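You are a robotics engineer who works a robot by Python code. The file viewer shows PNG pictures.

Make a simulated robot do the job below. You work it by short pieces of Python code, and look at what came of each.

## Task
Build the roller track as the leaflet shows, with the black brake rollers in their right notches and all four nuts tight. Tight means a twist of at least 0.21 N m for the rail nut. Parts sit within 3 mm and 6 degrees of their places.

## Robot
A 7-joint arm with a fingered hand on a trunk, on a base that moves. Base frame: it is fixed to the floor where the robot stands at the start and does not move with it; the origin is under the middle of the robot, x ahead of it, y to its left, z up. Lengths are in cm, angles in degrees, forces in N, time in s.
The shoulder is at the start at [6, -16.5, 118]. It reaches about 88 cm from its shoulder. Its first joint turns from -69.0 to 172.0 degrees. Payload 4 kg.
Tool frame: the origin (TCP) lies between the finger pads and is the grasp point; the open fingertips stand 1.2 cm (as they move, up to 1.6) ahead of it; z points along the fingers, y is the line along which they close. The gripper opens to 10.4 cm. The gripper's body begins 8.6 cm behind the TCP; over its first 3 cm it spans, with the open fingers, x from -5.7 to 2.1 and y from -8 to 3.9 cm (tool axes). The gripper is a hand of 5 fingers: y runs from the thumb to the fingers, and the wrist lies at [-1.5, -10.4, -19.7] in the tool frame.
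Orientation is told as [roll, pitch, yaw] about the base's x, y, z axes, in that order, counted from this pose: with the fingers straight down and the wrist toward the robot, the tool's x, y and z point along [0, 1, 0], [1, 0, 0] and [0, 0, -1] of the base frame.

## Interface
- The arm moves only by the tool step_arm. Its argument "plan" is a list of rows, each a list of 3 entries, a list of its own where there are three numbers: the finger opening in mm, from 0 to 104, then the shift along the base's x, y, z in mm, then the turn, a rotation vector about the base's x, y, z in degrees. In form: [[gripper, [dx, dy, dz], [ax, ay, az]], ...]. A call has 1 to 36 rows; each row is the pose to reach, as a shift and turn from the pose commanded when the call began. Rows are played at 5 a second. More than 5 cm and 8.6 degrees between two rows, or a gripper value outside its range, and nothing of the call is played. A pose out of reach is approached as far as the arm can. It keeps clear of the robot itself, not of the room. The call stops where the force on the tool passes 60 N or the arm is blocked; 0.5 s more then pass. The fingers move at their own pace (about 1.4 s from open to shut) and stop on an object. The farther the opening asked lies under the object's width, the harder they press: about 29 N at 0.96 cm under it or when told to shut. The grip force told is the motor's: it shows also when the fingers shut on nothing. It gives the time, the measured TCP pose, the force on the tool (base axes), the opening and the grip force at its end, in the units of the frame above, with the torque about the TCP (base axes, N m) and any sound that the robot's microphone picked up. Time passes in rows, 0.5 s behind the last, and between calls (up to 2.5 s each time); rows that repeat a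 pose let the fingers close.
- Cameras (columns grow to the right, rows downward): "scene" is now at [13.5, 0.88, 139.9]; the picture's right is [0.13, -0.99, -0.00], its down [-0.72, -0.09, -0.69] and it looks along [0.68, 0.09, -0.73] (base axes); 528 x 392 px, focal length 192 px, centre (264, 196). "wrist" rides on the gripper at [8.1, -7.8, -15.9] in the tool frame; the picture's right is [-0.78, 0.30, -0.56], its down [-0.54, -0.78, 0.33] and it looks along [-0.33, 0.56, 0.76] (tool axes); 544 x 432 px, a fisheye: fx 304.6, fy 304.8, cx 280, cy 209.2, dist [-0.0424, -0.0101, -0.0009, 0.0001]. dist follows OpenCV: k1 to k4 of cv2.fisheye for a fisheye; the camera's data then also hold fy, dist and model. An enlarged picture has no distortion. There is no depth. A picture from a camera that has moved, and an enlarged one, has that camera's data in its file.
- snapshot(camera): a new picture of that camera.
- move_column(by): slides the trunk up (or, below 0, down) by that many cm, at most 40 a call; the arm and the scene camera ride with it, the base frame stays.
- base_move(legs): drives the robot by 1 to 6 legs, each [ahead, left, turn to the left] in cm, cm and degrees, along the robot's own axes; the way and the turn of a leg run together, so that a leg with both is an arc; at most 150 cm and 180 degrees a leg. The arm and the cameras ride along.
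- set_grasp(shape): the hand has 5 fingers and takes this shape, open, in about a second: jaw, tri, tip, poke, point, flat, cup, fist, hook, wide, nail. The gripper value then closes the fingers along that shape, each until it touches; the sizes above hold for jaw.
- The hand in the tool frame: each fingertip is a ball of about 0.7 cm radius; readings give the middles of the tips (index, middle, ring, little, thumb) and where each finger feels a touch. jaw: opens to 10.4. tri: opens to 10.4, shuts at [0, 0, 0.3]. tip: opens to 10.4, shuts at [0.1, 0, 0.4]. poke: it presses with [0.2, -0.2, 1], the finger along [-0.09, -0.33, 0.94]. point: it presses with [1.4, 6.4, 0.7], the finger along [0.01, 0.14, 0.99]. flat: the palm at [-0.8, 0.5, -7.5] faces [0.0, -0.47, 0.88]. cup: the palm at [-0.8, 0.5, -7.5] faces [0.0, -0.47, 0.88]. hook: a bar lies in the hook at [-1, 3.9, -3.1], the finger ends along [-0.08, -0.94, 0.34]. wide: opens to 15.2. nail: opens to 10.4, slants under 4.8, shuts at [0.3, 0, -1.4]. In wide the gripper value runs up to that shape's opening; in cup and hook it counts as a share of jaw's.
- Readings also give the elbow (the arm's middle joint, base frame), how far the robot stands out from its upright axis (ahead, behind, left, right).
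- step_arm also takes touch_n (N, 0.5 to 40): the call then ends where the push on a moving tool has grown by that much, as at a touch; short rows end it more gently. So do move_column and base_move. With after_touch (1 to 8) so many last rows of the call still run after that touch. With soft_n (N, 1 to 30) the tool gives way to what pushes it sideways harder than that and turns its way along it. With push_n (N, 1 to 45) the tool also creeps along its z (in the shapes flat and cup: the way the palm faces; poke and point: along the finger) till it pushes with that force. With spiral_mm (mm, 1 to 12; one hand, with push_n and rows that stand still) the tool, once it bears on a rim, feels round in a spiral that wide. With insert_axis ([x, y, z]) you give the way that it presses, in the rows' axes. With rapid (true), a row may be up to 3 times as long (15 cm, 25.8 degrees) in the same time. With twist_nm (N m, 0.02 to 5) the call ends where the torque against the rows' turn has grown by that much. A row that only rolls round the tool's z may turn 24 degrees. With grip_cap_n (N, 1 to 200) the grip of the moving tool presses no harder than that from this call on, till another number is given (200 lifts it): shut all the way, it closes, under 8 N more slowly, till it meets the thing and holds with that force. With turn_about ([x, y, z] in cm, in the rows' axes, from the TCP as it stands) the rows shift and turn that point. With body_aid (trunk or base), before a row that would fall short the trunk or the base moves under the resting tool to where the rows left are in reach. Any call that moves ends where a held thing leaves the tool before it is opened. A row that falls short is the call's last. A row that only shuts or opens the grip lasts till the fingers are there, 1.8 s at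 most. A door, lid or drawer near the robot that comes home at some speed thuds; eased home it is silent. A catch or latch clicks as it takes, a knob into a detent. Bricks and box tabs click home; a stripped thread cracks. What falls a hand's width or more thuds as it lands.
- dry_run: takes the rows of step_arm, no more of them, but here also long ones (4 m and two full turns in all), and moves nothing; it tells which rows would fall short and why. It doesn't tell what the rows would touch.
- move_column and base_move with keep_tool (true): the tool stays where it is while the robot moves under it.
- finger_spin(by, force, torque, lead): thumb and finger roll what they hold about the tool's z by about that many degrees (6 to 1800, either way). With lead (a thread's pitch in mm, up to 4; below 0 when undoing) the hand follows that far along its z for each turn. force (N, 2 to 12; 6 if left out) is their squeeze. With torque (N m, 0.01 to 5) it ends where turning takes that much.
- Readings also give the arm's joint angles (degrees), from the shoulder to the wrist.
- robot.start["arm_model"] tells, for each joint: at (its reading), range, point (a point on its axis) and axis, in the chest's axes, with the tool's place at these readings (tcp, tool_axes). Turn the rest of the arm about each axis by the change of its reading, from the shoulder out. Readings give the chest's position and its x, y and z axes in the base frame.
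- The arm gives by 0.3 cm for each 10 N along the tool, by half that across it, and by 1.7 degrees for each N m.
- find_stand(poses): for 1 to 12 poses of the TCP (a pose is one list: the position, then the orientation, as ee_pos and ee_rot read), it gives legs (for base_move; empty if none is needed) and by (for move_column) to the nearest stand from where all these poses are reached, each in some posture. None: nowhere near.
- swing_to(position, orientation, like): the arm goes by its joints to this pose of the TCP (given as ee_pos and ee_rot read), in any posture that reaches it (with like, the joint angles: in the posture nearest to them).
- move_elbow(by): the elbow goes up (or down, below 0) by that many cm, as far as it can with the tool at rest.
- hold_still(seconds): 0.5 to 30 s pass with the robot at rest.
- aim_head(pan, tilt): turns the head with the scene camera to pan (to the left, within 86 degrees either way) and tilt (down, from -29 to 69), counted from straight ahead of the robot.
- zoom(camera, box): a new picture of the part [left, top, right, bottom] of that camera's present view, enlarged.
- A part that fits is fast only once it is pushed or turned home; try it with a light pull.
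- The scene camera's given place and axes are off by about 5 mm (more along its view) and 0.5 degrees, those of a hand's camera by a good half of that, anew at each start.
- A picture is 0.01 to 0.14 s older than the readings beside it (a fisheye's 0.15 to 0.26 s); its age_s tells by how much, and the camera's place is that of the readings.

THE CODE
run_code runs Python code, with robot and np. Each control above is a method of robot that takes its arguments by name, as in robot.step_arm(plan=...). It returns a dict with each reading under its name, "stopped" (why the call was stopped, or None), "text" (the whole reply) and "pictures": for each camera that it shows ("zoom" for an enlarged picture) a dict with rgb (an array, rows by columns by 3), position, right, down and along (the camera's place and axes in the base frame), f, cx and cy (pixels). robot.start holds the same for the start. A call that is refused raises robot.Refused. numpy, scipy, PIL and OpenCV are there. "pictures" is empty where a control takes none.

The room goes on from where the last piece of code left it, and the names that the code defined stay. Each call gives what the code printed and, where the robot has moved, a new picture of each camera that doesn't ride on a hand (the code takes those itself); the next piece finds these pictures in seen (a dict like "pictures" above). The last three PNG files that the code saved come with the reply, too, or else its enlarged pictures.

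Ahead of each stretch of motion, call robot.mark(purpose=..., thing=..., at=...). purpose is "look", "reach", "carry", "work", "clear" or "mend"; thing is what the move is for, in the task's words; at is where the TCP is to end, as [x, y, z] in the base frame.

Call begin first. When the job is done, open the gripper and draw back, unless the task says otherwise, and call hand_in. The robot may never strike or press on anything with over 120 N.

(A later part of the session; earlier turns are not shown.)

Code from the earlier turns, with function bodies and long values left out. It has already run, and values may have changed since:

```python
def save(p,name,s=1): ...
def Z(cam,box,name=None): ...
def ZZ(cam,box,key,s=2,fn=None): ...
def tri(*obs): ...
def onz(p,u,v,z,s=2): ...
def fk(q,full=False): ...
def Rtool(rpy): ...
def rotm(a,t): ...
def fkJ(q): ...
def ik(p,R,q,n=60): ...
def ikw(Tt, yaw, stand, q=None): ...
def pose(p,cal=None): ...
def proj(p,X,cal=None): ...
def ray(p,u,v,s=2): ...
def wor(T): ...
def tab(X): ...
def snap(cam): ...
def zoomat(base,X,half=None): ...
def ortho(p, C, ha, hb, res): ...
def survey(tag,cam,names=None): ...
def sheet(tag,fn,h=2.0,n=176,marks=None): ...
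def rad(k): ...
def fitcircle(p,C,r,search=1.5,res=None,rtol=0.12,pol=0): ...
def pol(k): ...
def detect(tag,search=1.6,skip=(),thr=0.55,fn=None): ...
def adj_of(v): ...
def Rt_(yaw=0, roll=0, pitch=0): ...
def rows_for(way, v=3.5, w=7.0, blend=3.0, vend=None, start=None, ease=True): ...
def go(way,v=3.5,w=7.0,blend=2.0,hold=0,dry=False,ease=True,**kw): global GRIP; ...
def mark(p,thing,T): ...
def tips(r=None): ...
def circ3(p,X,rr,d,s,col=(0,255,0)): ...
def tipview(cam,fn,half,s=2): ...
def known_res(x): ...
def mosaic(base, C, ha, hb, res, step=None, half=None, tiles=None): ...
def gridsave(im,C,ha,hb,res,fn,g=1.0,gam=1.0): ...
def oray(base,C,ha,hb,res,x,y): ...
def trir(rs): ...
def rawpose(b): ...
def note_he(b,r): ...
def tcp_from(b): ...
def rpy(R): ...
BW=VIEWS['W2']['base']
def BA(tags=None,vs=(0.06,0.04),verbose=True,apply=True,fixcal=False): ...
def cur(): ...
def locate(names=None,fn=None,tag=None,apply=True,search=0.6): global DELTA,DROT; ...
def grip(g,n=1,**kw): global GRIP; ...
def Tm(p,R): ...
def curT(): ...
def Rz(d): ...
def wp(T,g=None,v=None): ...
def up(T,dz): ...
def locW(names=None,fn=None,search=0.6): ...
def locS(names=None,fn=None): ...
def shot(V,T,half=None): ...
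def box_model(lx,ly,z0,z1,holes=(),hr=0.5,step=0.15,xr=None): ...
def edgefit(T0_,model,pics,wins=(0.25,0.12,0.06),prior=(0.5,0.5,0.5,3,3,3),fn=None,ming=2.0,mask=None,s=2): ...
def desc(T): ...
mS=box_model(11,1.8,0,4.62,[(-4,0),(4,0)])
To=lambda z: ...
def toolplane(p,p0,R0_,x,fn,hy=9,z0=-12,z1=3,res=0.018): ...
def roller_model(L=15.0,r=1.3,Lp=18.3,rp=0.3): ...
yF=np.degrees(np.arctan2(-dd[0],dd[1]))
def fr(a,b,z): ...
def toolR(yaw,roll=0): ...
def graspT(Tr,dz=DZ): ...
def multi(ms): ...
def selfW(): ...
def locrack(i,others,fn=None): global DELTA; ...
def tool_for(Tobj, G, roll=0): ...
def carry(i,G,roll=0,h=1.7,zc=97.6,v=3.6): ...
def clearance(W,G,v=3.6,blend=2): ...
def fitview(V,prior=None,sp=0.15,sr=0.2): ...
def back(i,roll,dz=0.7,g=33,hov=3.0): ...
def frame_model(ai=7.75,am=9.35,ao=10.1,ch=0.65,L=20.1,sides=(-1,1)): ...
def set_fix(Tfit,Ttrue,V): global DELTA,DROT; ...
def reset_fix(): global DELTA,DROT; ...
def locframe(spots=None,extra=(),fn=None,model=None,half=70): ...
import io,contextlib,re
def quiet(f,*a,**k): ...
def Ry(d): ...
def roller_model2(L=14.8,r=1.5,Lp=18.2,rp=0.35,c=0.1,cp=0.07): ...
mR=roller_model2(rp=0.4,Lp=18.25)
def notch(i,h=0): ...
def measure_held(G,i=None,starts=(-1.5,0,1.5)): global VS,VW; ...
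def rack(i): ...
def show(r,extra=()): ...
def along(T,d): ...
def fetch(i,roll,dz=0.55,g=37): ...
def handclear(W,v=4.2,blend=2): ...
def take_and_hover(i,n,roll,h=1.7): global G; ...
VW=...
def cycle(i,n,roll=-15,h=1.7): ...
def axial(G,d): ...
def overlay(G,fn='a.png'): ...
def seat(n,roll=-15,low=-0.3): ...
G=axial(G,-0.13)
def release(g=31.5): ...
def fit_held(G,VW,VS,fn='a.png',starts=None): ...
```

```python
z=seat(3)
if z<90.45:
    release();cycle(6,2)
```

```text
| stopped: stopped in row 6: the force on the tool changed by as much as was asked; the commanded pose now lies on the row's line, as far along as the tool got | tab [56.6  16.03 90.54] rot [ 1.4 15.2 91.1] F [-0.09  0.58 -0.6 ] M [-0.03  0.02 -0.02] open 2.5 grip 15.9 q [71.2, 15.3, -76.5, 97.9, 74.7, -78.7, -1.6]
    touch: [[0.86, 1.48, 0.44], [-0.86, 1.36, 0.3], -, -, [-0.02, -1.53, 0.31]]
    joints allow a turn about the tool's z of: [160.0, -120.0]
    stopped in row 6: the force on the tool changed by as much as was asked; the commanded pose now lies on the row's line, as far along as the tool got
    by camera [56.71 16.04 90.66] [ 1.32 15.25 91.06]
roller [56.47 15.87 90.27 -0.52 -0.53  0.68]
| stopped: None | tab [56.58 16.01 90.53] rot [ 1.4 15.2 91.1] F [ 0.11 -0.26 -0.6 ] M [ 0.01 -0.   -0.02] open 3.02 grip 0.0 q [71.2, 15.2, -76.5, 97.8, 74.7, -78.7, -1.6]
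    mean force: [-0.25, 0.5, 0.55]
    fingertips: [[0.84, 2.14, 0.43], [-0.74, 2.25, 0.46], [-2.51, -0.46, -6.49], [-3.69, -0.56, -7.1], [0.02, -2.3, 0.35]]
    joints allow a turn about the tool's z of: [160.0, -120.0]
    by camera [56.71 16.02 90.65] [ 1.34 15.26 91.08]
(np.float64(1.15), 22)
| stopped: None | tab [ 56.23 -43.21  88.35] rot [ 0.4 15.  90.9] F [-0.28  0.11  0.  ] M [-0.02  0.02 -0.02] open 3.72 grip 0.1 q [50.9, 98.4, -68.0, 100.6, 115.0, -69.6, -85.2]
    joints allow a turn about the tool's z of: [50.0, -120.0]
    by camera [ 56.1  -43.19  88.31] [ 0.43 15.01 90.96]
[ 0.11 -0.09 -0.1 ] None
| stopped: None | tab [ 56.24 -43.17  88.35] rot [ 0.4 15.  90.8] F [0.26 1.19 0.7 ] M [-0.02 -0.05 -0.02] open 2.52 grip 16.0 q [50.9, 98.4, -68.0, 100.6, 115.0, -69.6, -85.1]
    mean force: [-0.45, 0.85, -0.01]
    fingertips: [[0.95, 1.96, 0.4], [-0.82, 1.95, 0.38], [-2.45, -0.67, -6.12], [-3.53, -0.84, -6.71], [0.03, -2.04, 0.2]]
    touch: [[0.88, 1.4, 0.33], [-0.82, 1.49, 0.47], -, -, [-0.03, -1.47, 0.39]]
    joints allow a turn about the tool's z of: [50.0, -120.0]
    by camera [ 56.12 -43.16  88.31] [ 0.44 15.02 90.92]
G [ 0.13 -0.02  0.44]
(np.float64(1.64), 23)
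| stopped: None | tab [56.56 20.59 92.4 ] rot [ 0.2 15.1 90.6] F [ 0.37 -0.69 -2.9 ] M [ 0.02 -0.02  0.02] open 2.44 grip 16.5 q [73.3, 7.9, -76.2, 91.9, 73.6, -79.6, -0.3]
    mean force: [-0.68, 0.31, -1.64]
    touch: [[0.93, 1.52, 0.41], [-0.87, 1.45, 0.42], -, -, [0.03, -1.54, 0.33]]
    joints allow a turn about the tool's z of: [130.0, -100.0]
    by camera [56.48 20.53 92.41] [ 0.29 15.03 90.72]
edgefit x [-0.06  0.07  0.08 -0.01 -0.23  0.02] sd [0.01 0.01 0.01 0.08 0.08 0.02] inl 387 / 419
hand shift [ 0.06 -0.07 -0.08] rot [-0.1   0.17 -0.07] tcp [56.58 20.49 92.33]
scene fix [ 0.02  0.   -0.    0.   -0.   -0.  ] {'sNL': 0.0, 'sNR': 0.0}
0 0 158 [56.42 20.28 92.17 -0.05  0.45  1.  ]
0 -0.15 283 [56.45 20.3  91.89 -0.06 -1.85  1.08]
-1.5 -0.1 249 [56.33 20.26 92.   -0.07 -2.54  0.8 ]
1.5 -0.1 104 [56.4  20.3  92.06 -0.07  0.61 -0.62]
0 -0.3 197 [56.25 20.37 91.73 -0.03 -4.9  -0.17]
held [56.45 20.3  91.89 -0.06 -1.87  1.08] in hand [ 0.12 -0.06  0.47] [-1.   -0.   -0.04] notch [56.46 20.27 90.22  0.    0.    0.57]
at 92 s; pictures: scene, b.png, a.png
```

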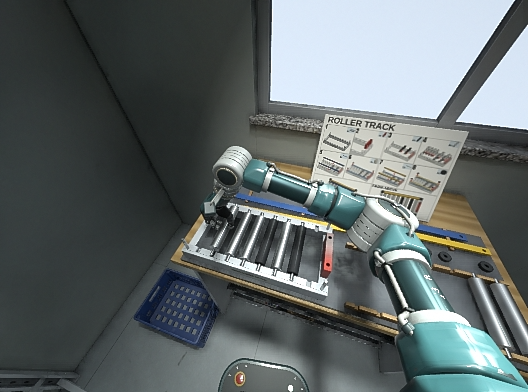

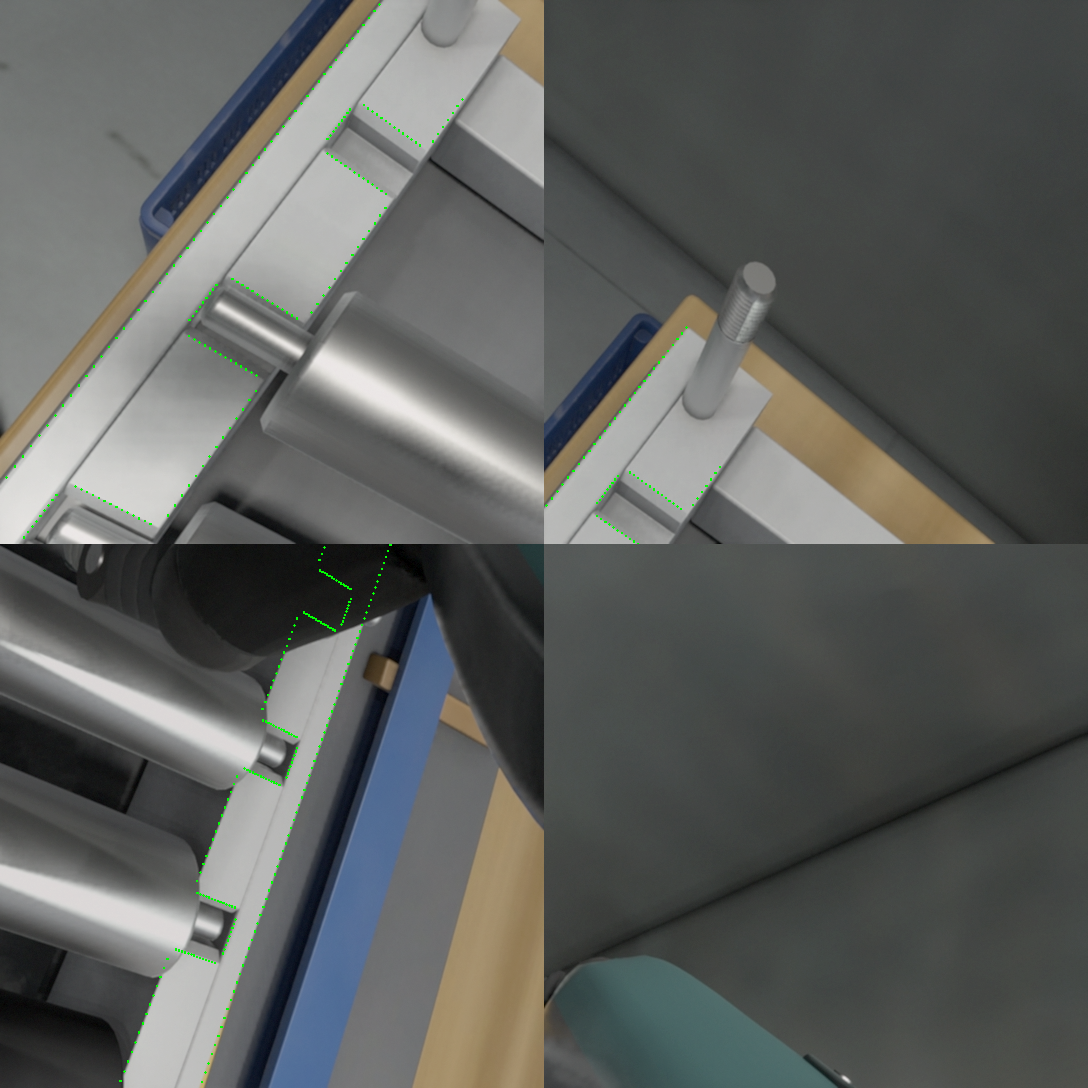

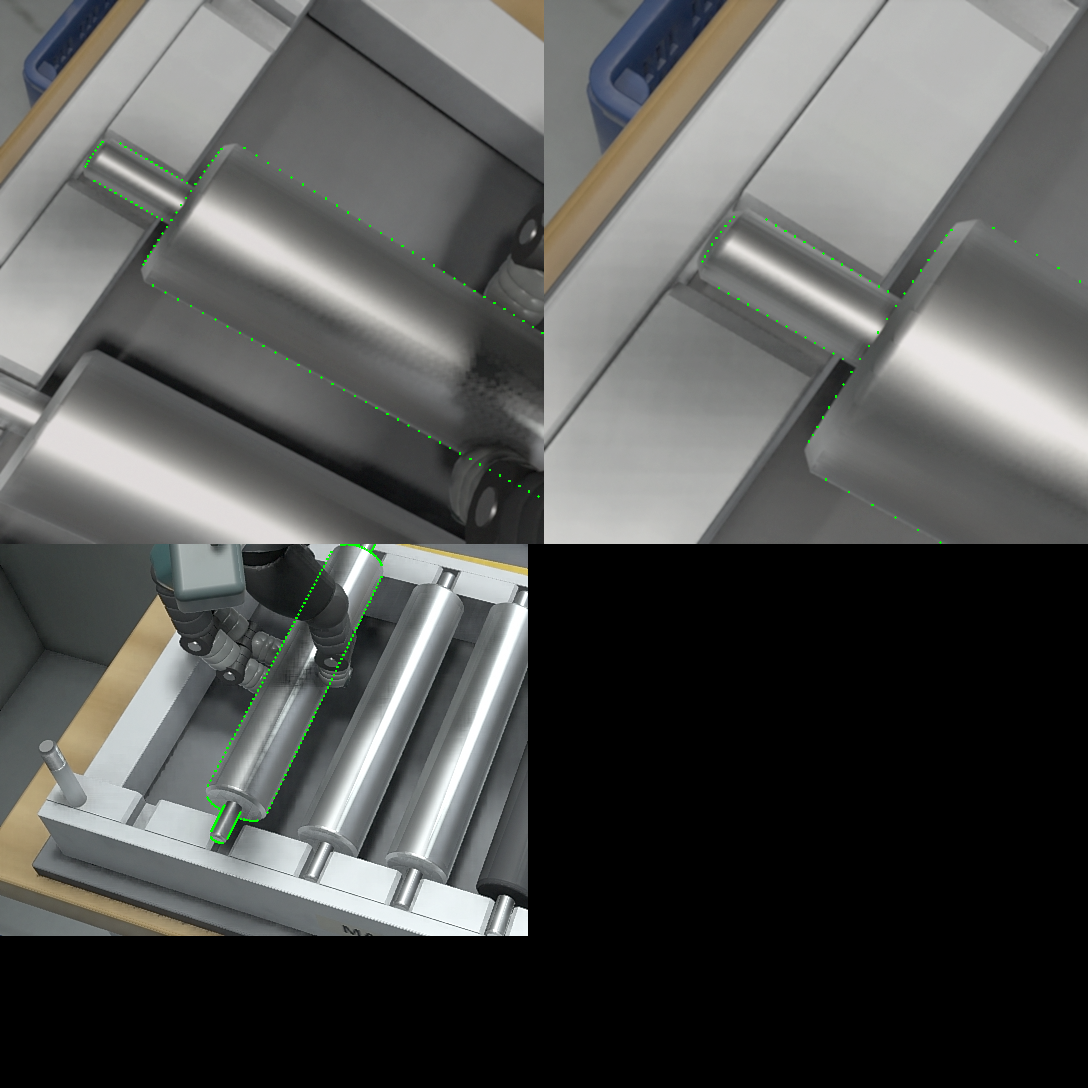

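```python
z=seat(2)
if z<90.45:
    release();cycle(7,1,roll=-11)
```

```text
| stopped: None | tab [56.62 20.55 90.79] rot [ 2.1 14.8 90.7] F [ 0.02 -0.22  2.5 ] M [-0.01  0.02  0.  ] open 2.47 grip 16.0 q [71.4, 8.1, -76.5, 90.5, 73.6, -78.3, -1.3]
    touch: [[0.92, 1.45, 0.34], [-0.79, 1.41, 0.29], -, -, [0.12, -1.45, 0.32]]
    joints allow a turn about the tool's z of: [130.0, -90.0]
    by camera [56.49 20.4  90.61] [ 2.06 14.89 90.68]
roller [56.42 20.3  90.27  0.16 -0.33  0.65]
| stopped: None | tab [56.6  20.59 90.79] rot [ 2.1 14.8 90.7] F [-0.46 -0.35 -0.4 ] M [-0.    0.02 -0.01] open 3.0 grip 0.1 q [71.4, 8.0, -76.5, 90.4, 73.6, -78.4, -1.3]
    mean force: [-0.02, 0.06, 0.52]
    fingertips: [[0.87, 2.19, 0.36], [-0.74, 2.19, 0.43], [-2.54, -0.55, -6.47], [-3.7, -0.54, -7.04], [0.01, -2.37, 0.27]]
    joints allow a turn about the tool's z of: [130.0, -90.0]
    by camera [56.47 20.45 90.62] [ 2.09 14.96 90.71]
(np.float64(1.16), 25)
| stopped: None | tab [ 56.25 -48.1   88.01] rot [ 0.3 11.1 90.4] F [0.02 0.85 0.5 ] M [-0.01  0.01  0.  ] open 3.61 grip 0.0 q [48.7, 98.7, -69.0, 89.5, 123.3, -72.2, -98.4]
    joints allow a turn about the tool's z of: [60.0, -110.0]
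    by camera [ 56.13 -48.21  88.19] [ 0.3  11.06 90.4 ]
[ 0.1  -0.01 -0.34] None
Traceback (most recent call last):
  File "code53", line 4, in <module>
    release();cycle(7,1,roll=-11)
              ~~~~~^^^^^^^^^^^^^^
  File "code49", line 6, in cycle
    assert not r['stopped'] and np.abs(e).max()<0.3 and abs(r['wrist_force'][2])<4
           ^^^^^^^^^^^^^^^^^^^^^^^^^^^^^^^^^^^^^^^^^^^^^^^^^^^^^^^^^^^^^^^^^^^^^^^
AssertionError
at 101 s; pictures: scene
```

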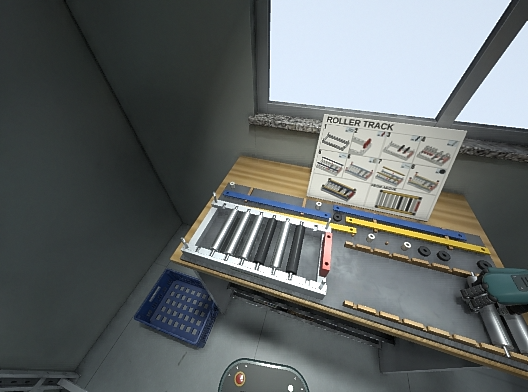

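```python
take_and_hover(7,1,-11)
```

```text
| stopped: None | tab [ 56.28 -48.1   87.99] rot [ 0.3 11.1 90.4] F [0.45 0.04 0.1 ] M [-0.01 -0.03 -0.04] open 2.44 grip 16.2 q [48.7, 98.7, -69.0, 89.5, 123.3, -72.2, -98.3]
    mean force: [0.24, 0.13, -0.19]
    fingertips: [[0.82, 1.93, 0.42], [-0.76, 1.92, 0.39], [-2.55, -0.62, -5.94], [-3.62, -0.85, -6.77], [-0.03, -2.01, 0.23]]
    touch: [[0.87, 1.35, 0.41], [-0.79, 1.46, 0.34], -, -, [-0.02, -1.53, 0.3]]
    joints allow a turn about the tool's z of: [60.0, -110.0]
    by camera [ 56.16 -48.2   88.17] [ 0.27 11.07 90.37]
G [ 0.13 -0.02  0.2 ]
(np.float64(1.64), 26)
| stopped: None | tab [56.44 24.68 92.2 ] rot [ 0.2 10.7 90.4] F [ 0.5  -0.09 -1.7 ] M [-0.    0.04  0.02] open 2.35 grip 16.4 q [72.0, 3.6, -75.6, 87.2, 71.5, -75.4, -0.9]
    mean force: [0.16, 0.02, -1.89]
    touch: [[0.85, 1.34, 0.37], [-0.84, 1.42, 0.21], -, -, [0.05, -1.5, 0.26]]
    joints allow a turn about the tool's z of: [120.0, -80.0]
    by camera [56.5  24.7  92.24] [ 0.23 10.66 90.47]
edgefit x [-0.01 -0.02  0.1   0.13 -0.08  0.14] sd [0.01 0.01 0.02 0.09 0.14 0.03] inl 289 / 298
hand shift [ 0.01  0.02 -0.1 ] rot [-0.17  0.   -0.17] tcp [56.48 24.71 92.12]
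scene fix [ 0.02  0.   -0.01  0.01  0.    0.  ] {'sNL': 0.0, 'sNR': 0.0, 'b1L': 0.0}
0 0 286 [56.37 24.55 91.95  0.27 -0.53  0.68]
0 -0.15 235 [56.22 24.5  92.06  0.27 -1.41  0.24]
-1.5 -0.1 286 [56.37 24.55 91.95  0.27 -0.54  0.68]
1.5 -0.1 283 [56.37 24.55 91.95  0.27 -0.54  0.68]
0 -0.3 229 [56.13 24.58 91.89  0.27  0.01  0.93]
held [56.37 24.55 91.95  0.27 -0.54  0.68] in hand [ 0.11 -0.13  0.19] [-1.    0.   -0.02] notch [56.42 24.67 90.22  0.    0.    0.57]
at 108 s; pictures: scene, b.png, a.png
```

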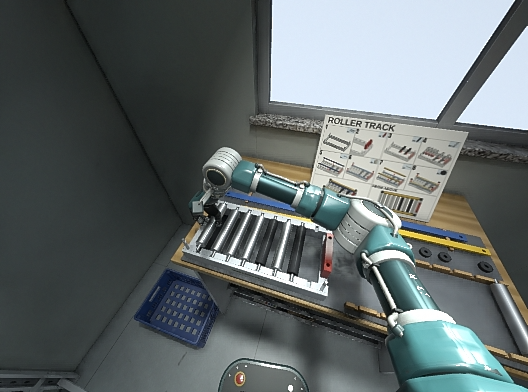

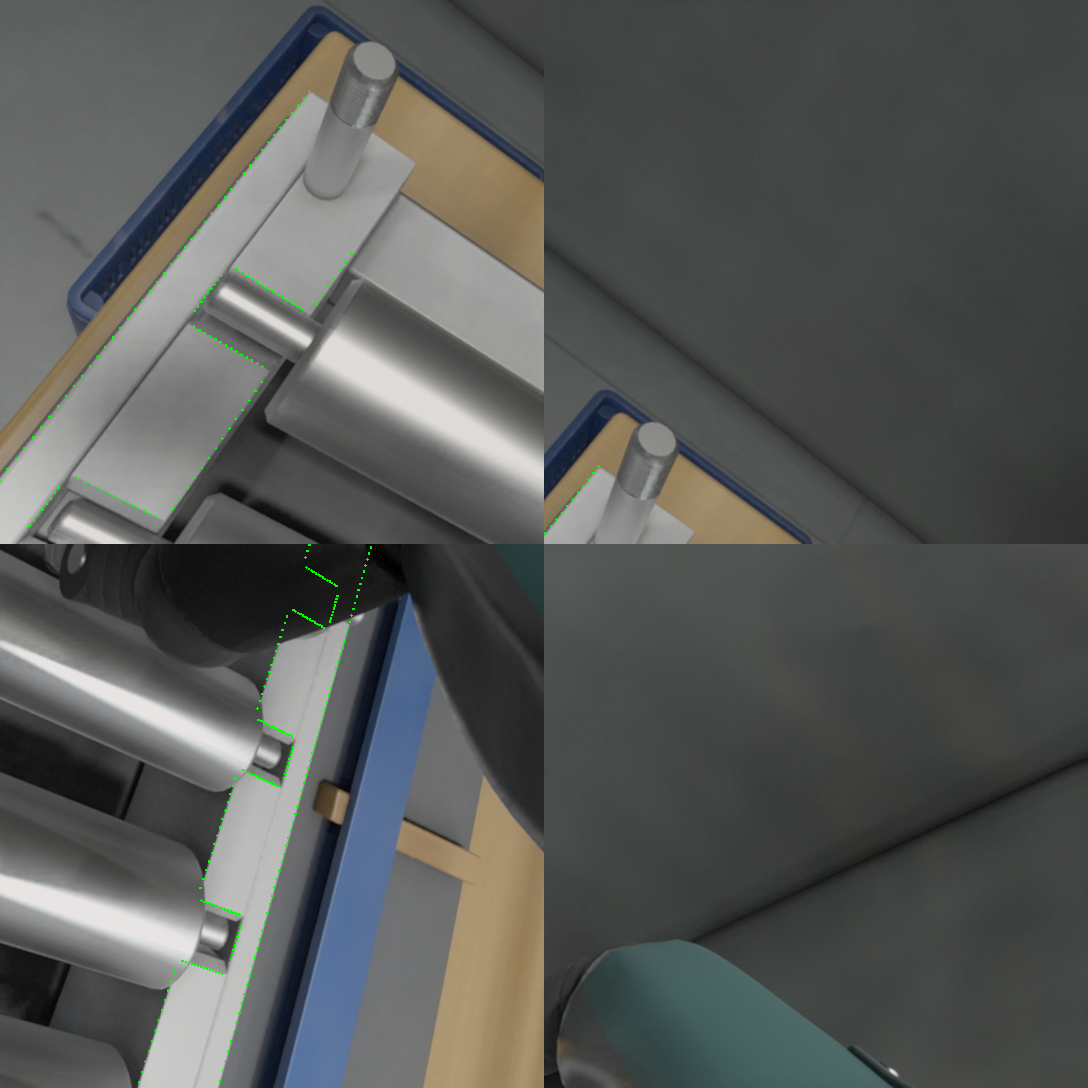

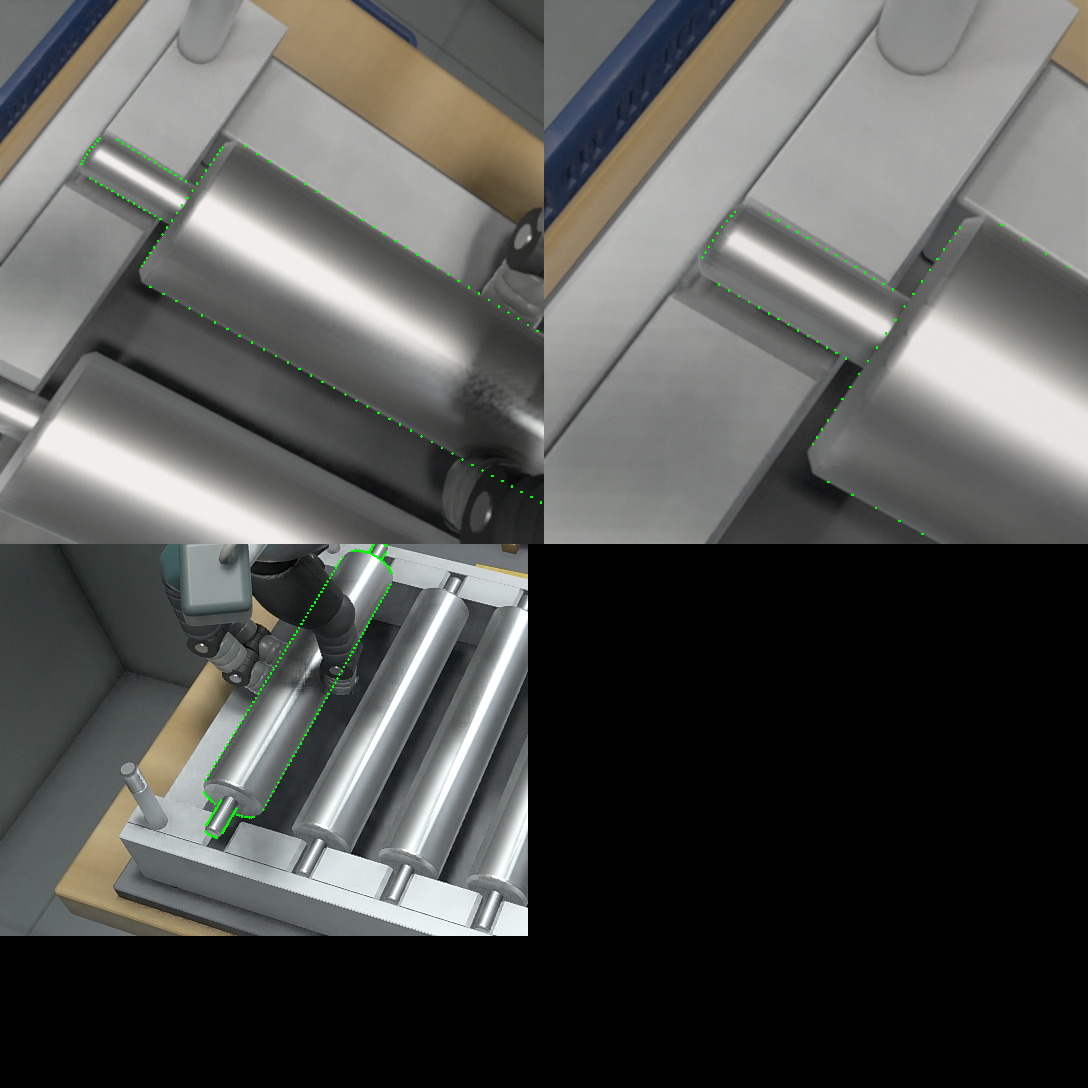

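```python
z=seat(1,-11,0.5)
if z<90.95:
    release();save(shot(selfW(),notch(1)[:3,3]+[-5,0,0],80),'a.png',2)
def seg_pt(a,b,p):
    t=np.clip((p-a)@(b-a)/((b-a)@(b-a)),0,1);return np.linalg.norm(a+t*(b-a)-p)
def clear8(phi,h,s,dz,shape,op=3.0):
    e=(op-3.0)/2
    th=[np.array(v) for v in([-2.32-e,-0.3],[-3.28-e*0.8,1.63],[-3.4,5.0])]
    fi=[np.array(v) for v in(([2.2+e,-0.42],[2.92+e*0.8,1.0],[3.7,3.2]) if shape=='tip' else ([2.2+e,-0.42],[3.6+e,0.6],[4.6,2.8]))]
    c,s_=np.cos(np.radians(phi)),np.sin(np.radians(phi));R=np.array([[c,s_],[-s_,c]])
    w=lambda v:R@(v+[0,dz])+[s,h]
    th=[w(v) for v in th];fi=[w(v) for v in fi]
    cf=min(seg_pt(fi[i],fi[i+1],np.array([4.4,0])) for i in(0,1))-2.2
    ct=min(np.hypot(max(q[0]+2.58,0),max(q[1]-3.68,0)) for i in(0,1) for q in np.linspace(th[i],th[i+1],20))-0.8
    return min(cf,ct),cf,ct
for shape in('tip','tri'):
  for dz in(0.5,0.7):
    for s in(0,0.15,0.3):
        best=min((next((h for h in np.arange(0.5,6,0.05) if clear8(phi,h,s,dz,shape)[0]>0),9),phi) for phi in range(0,50,2))
        print(shape,dz,s,np.round(best,2))
```

```text
| stopped: None | tab [56.5  24.72 90.91] rot [ 0.7 11.2 90.6] F [-0.42 -1.34 -0.9 ] M [ 0.04 -0.01  0.01] open 2.38 grip 16.1 q [71.0, 3.2, -76.3, 86.0, 71.2, -74.8, -1.7]
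    touch: [[0.84, 1.47, 0.43], [-0.9, 1.53, 0.32], -, -, [-0.03, -1.51, 0.36]]
    joints allow a turn about the tool's z of: [120.0, -80.0]
    by camera [56.46 24.83 90.94] [ 0.72 11.14 90.6 ]
roller [56.37 24.61 90.76 -0.08 -0.14  0.89]
| stopped: None | tab [56.51 24.67 90.89] rot [ 0.7 11.1 90.5] F [-0.26  0.43  0.1 ] M [ 0.02 -0.01  0.01] open 3.15 grip 0.1 q [71.0, 3.2, -76.2, 86.0, 71.2, -74.7, -1.7]
    mean force: [0.0, 0.12, -0.95]
    fingertips: [[0.85, 2.27, 0.46], [-0.96, 2.3, 0.39], [-2.51, -0.43, -6.5], [-3.74, -0.55, -6.99], [-0.02, -2.3, 0.27]]
    joints allow a turn about the tool's z of: [120.0, -80.0]
    by camera [56.47 24.78 90.93] [ 0.7  11.1  90.56]
tip 0.5 0 [ 2.4 36. ]
tip 0.5 0.15 [ 2.2 30. ]
tip 0.5 0.3 [ 2. 24.]
tip 0.7 0 [ 2.1 32. ]
tip 0.7 0.15 [ 1.85 26.  ]
tip 0.7 0.3 [ 1.8 22. ]
tri 0.5 0 [ 2.95 28.  ]
tri 0.5 0.15 [ 2.85 26.  ]
tri 0.5 0.3 [ 2.65 22.  ]
tri 0.7 0 [ 2.7 28. ]
tri 0.7 0.15 [ 2.6 24. ]
tri 0.7 0.3 [ 2.25 20.  ]
at 110 s; pictures: scene, a.png
```

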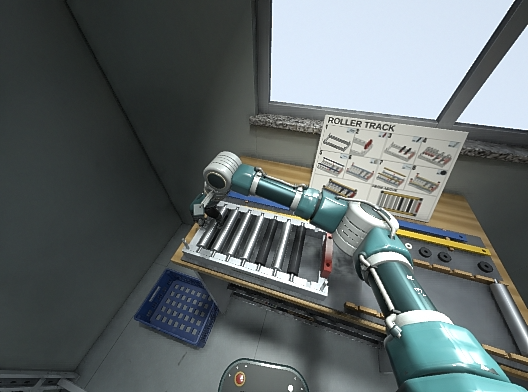

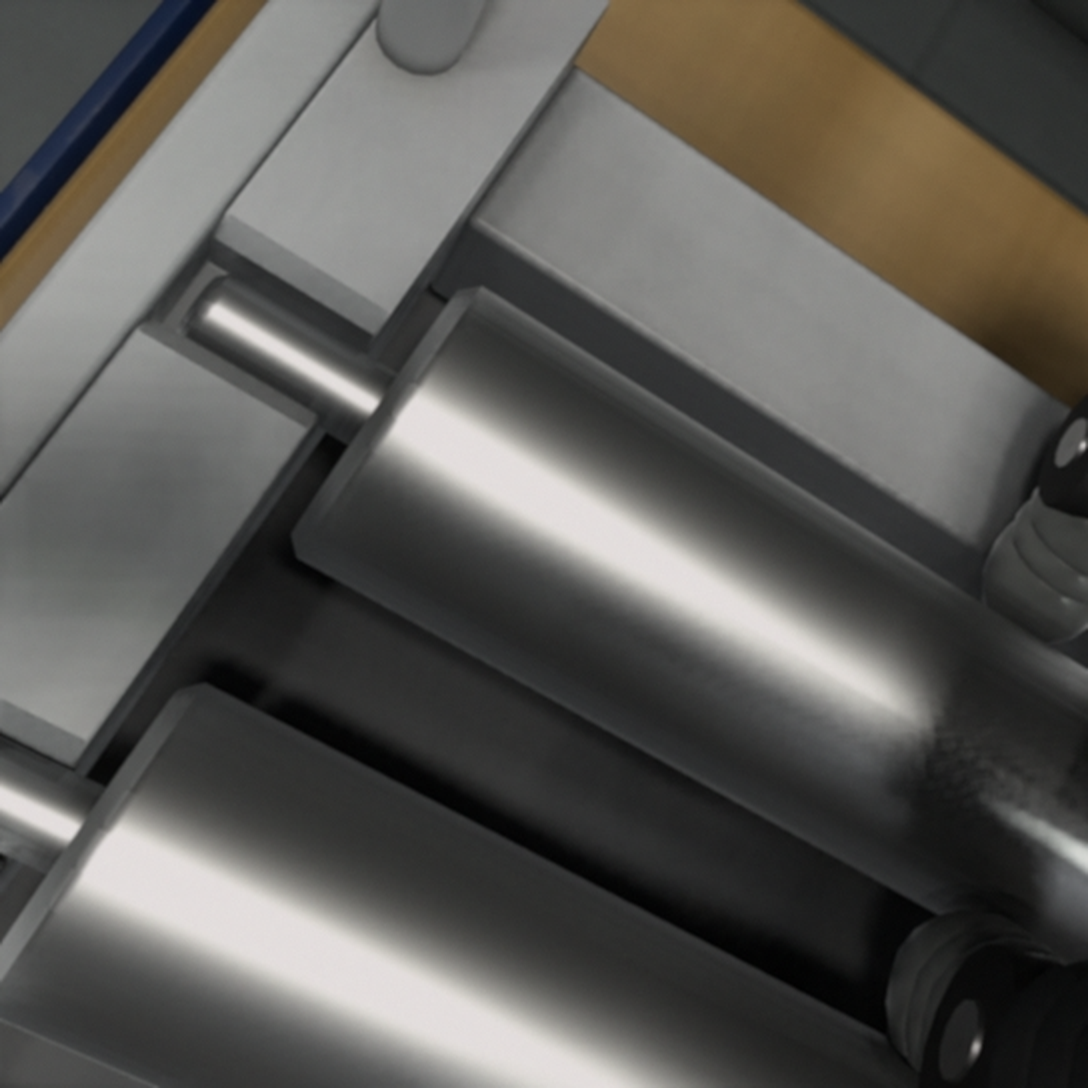

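```python
W,Tg=fetch(8,-15,dz=0.74);c=handclear(W);print(c);go(W,v=4.4,dry=True);assert c[0]>0.4
mark('reach','steel roller',Tg[:3,3])
r=go(W,v=4.4);e=curT()[:3,3]-Tg[:3,3];print(e,r.get('touch'))
VS=locS();p=shot(VS,[56.8,-9.6,92],44);Tst=edgefit(Tm([56.8,-9.63,89.25],Rz(yF)),mS,[p],prior=(0.1,0.1,0.05,0.1,0.1,1),fn='a.png');print(desc(Tst))
```

```text
(np.float64(1.17), 27)
26 every row is in reach
fingertips at the last pose, as now bent (base frame): [[70.3, -26.8, 87.7], [71.8, -26.2, 87.7], [73.7, -26.4, 95.1], [74.8, -25.9, 95.6], [72.7, -30.6, 89.0]]
| stopped: None | tab [ 56.14 -52.97  88.74] rot [ 0.2 15.2 90.8] F [ 0.46 -0.18  0.6 ] M [-0.01  0.02 -0.01] open 3.67 grip 0.0 q [51.3, 98.4, -70.1, 83.3, 119.9, -75.9, -102.2]
    joints allow a turn about the tool's z of: [70.0, -100.0]
    by camera [ 56.25 -53.01  88.71] [ 0.23 15.1  90.88]
[0.06 0.07 0.11] None
scene fix [ 0.03 -0.   -0.01  0.01  0.01  0.01] {'sNL': 0.0, 'sFL': 0.0, 'sNR': 0.0, 'sFR': 0.0, 'b1L': 0.0, 'b1R': 0.0, 'p1': 0.0, 'p2': 0.01}
edgefit x [ 0.21 -0.02 -0.18  0.31 -0.18  0.38] sd [0.07 0.02 0.1  0.09 0.21 0.07] inl 337 / 394
[57.01 -9.65 89.07  0.31 -0.18  0.94]
at 116 s; pictures: scene, a.png
```

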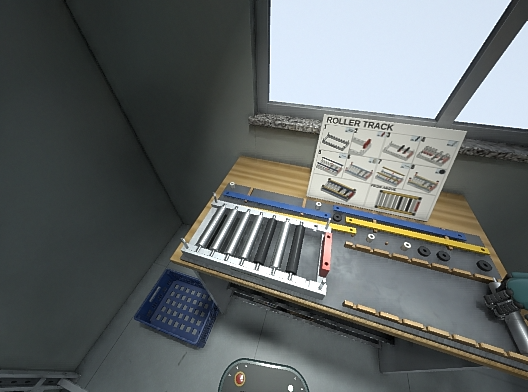

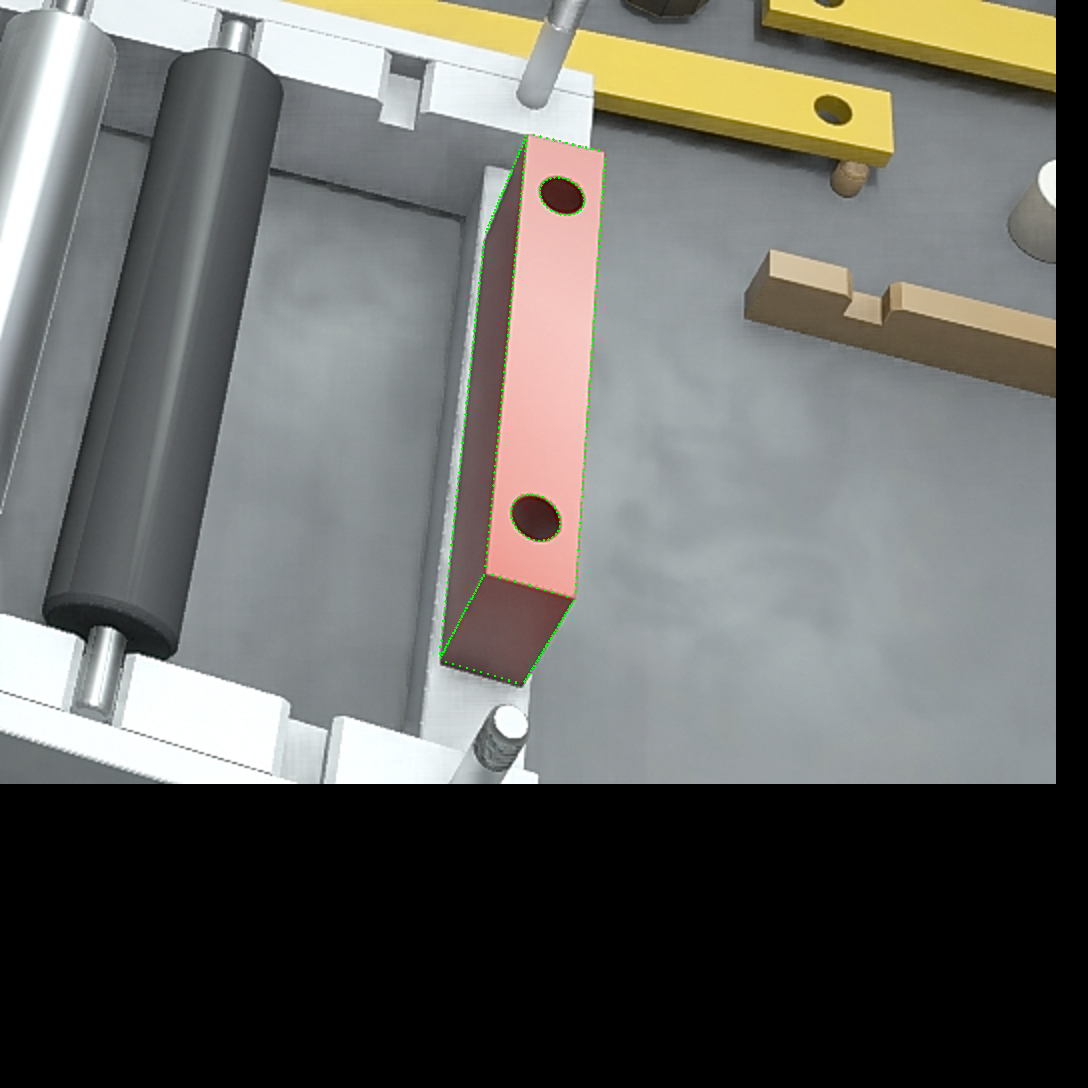

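```python
Tg2=along(Tm(rack(8)[:3,3],toolR(90+yF,-15)),-0.68)
r=go([wp(Tg2,18,0.5)],ease=False,hold=1,grip_cap_n=16)
G=np.linalg.inv(curT())@rack(8);G[1,3]=-0.02;print(G[:3,3],r['opening'])
def n8(h,s=0.22): return notch(8,h)@Tm([0,s,0],np.eye(3))
T0c=curT();Tt=tool_for(n8(3.1,0.3),G,-22);zt=Tt[2,3]+97.6-93.3
Ta=Tt.copy();Ta[:3,3]=[Tt[0,3]-0.2,-16,zt];Tb=Tt.copy();Tb[:3,3]=[Tt[0,3],Tt[1,3],zt]
W=[wp(up(T0c,3.5),None,2.2),wp(Ta),wp(Tb,None,2.5),wp(Tt,None,1.5)];c=clearance(W,G,3.8);print(c)
assert c[0]>0.7 and 2.2<r['opening']<2.9 and r['finger_force']>10
mark('carry','steel roller',tool_for(n8(2.4),G,-22)[:3,3])
r=go(W,v=3.8,hold=2)
G=measure_held(G,8)
```

```text
| stopped: None | tab [ 56.09 -53.03  88.56] rot [ 0.4 15.  90.3] F [0.09 0.5  0.2 ] M [0.06 0.02 0.02] open 2.5 grip 15.3 q [51.2, 98.4, -70.4, 83.1, 120.2, -75.6, -102.0]
    touch: [[0.92, 1.44, 0.53], [-0.91, 1.5, 0.52], -, -, [-0.05, -1.51, 0.33]]
    joints allow a turn about the tool's z of: [70.0, -100.0]
    by camera [ 56.13 -53.09  88.53] [ 0.27 15.05 90.31]
[-0.02 -0.02  0.67] 2.5
(np.float64(1.48), 21)
| stopped: None | tab [56.88 -5.57 93.87] rot [ 0.  21.8 90.2] F [-0.33  0.24 -1.8 ] M [-0.   -0.01 -0.03] open 2.35 grip 15.8 q [65.7, 46.3, -64.2, 120.6, 82.0, -90.0, -10.8]
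    mean force: [-0.09, -0.11, -2.04]
    touch: [[0.84, 1.47, 0.53], [-0.93, 1.54, 0.5], -, -, [-0.02, -1.4, 0.26]]
    joints allow a turn about the tool's z of: [160.0, -170.0]
    by camera [56.71 -5.5  93.81] [ 0.01 21.78 90.13]
edgefit x [-0.04  0.09  0.03  0.05 -0.33 -0.01] sd [0.   0.01 0.01 0.03 0.04 0.01] inl 675 / 780
hand shift [ 0.04 -0.09 -0.03] rot [-0.18  0.28  0.05] tcp [56.84 -5.62 93.82]
scene fix [ 0.02  0.01 -0.    0.01  0.01  0.  ] {'sNL': 0.0, 'sFL': 0.0, 'sNR': 0.0, 'b1L': 0.0, 'p1': 0.0}
0 0 235 [56.77 -5.91 93.1  -6.82 -0.94  0.96]
0 -0.15 236 [56.77 -5.91 93.1  -6.82 -0.94  0.96]
-1.5 -0.1 235 [56.77 -5.91 93.1  -6.82 -0.96  0.97]
1.5 -0.1 234 [56.77 -5.91 93.1  -6.81 -0.95  0.97]
0 -0.3 182 [56.48 -5.92 93.15 -6.82 -1.54  0.97]
held [56.77 -5.91 93.1  -6.82 -0.93  0.96] in hand [ 0.06 -0.01  0.77] [-1.    0.   -0.03] notch [56.72 -6.13 90.22  0.    0.    0.57]
at 122 s; pictures: scene, b.png, a.png
```

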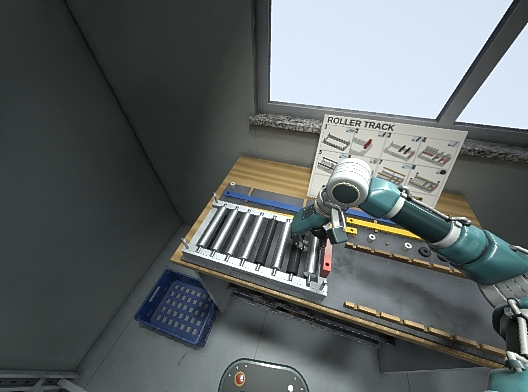

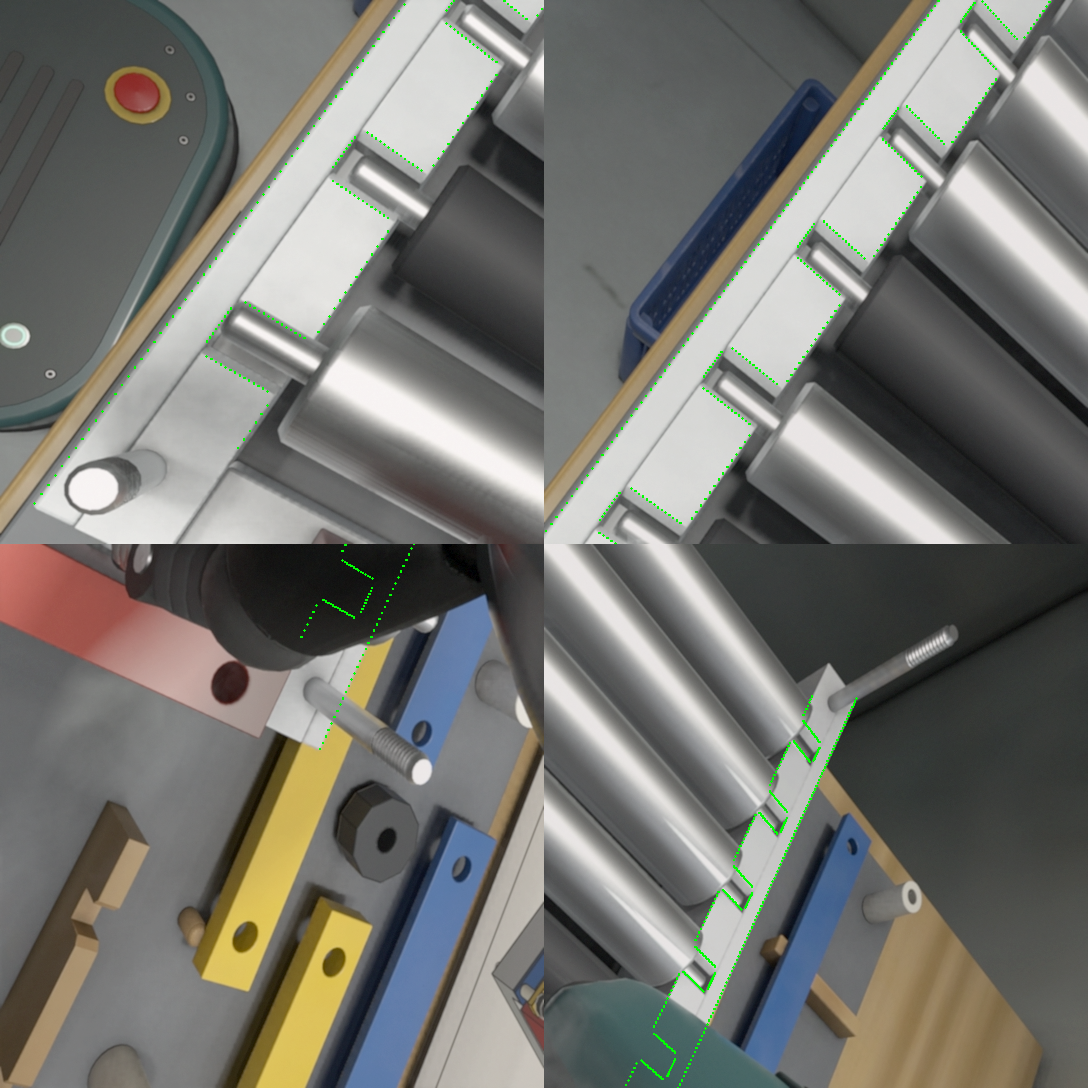

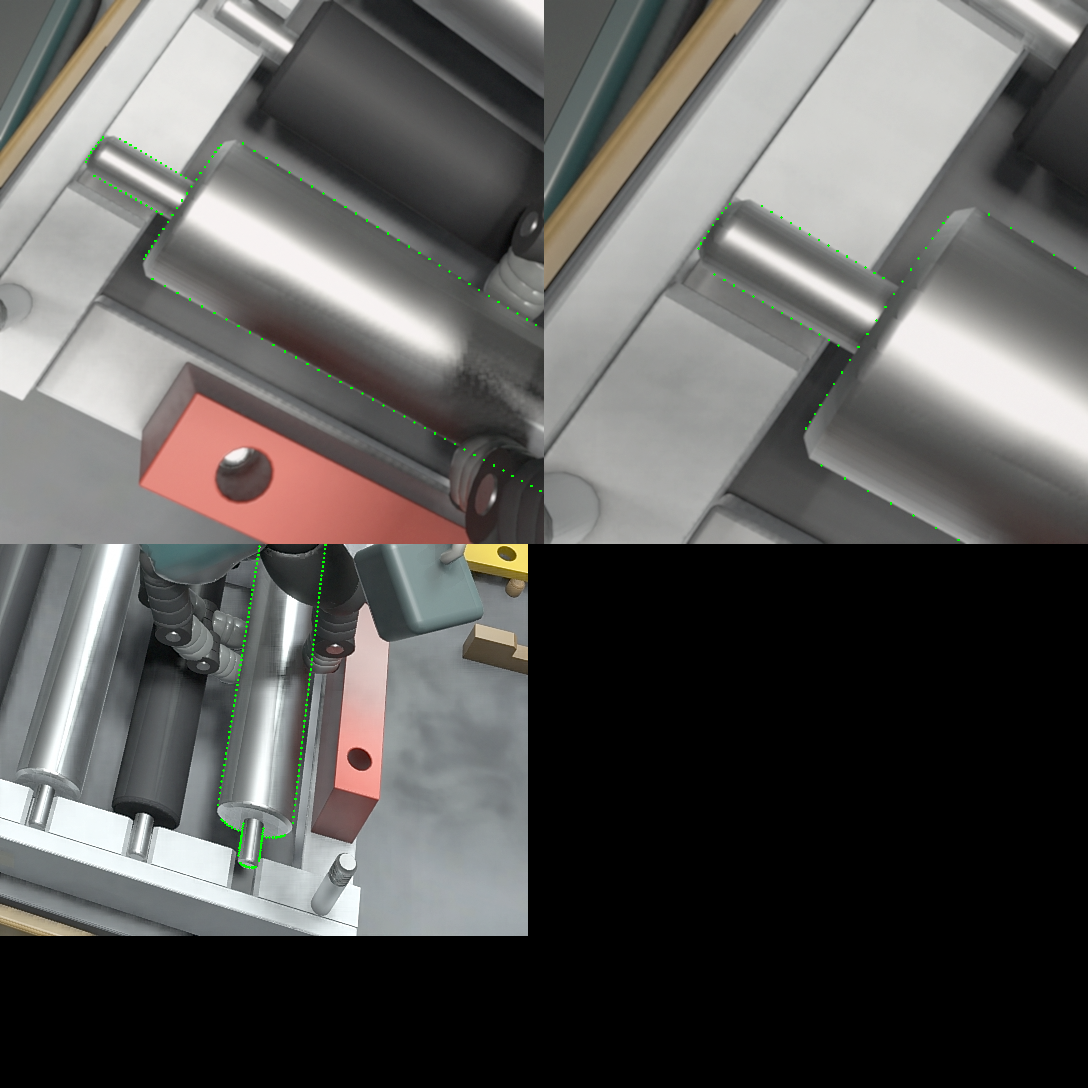

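```python
for h in(2.5,2.3,2.2,2.1):print(h,np.round(clear8(22,h,0.2,0.77,'tri'),2))
r=go([wp(tool_for(n8(2.25,0.2),G,-22),None,0.25)],w=1.0,ease=False,touch_n=5,hold=1)
G=measure_held(G,8)
```

```text
2.5 [0.01 0.23 0.01]
2.3 [-0.    0.04 -0.  ]
2.2 [-0.06 -0.06 -0.01]
2.1 [-0.15 -0.15 -0.02]
| stopped: None | tab [56.72 -5.55 93.17] rot [ 1.1 22.  90.2] F [-0.28  0.11 -2.4 ] M [0.04 0.02 0.02] open 2.31 grip 15.5 q [65.1, 46.1, -64.5, 119.8, 82.1, -89.8, -10.8]
    touch: [[0.77, 1.37, 0.44], [-0.94, 1.44, 0.49], -, -, [0.01, -1.44, 0.27]]
    joints allow a turn about the tool's z of: [160.0, -170.0]
    by camera [56.72 -5.63 93.32] [ 1.09 21.99 90.15]
edgefit x [-0.06 -0.02 -0.01 -0.15 -0.21 -0.08] sd [0.01 0.01 0.01 0.02 0.04 0.02] inl 656 / 786
hand shift [0.06 0.02 0.01] rot [0.06 0.25 0.1 ] tcp [56.78 -5.57 93.25]
scene fix [ 0.03  0.   -0.    0.    0.01  0.01] {'sNL': 0.0, 'sFL': 0.0, 'sNR': 0.0, 'b1L': 0.0, 'p1': 0.0}
0 0 236 [56.7  -5.91 92.65 -6.81  1.68  1.42]
0 -0.15 151 [56.58 -5.94 93.12 -6.82 -6.94  0.68]
-1.5 -0.1 148 [56.61 -5.88 92.63 -6.83 -3.72  1.09]
1.5 -0.1 236 [56.7  -5.91 92.65 -6.8   1.66  1.42]
0 -0.3 190 [56.44 -5.92 92.66 -6.8   2.56  1.32]
held [56.7  -5.91 92.64 -6.81  1.78  1.41] in hand [ 0.06 -0.09  0.7 ] [-1.    0.03 -0.  ] notch [56.72 -6.13 90.22  0.    0.    0.57]
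at 123 s; pictures: scene, b.png, a.png
```

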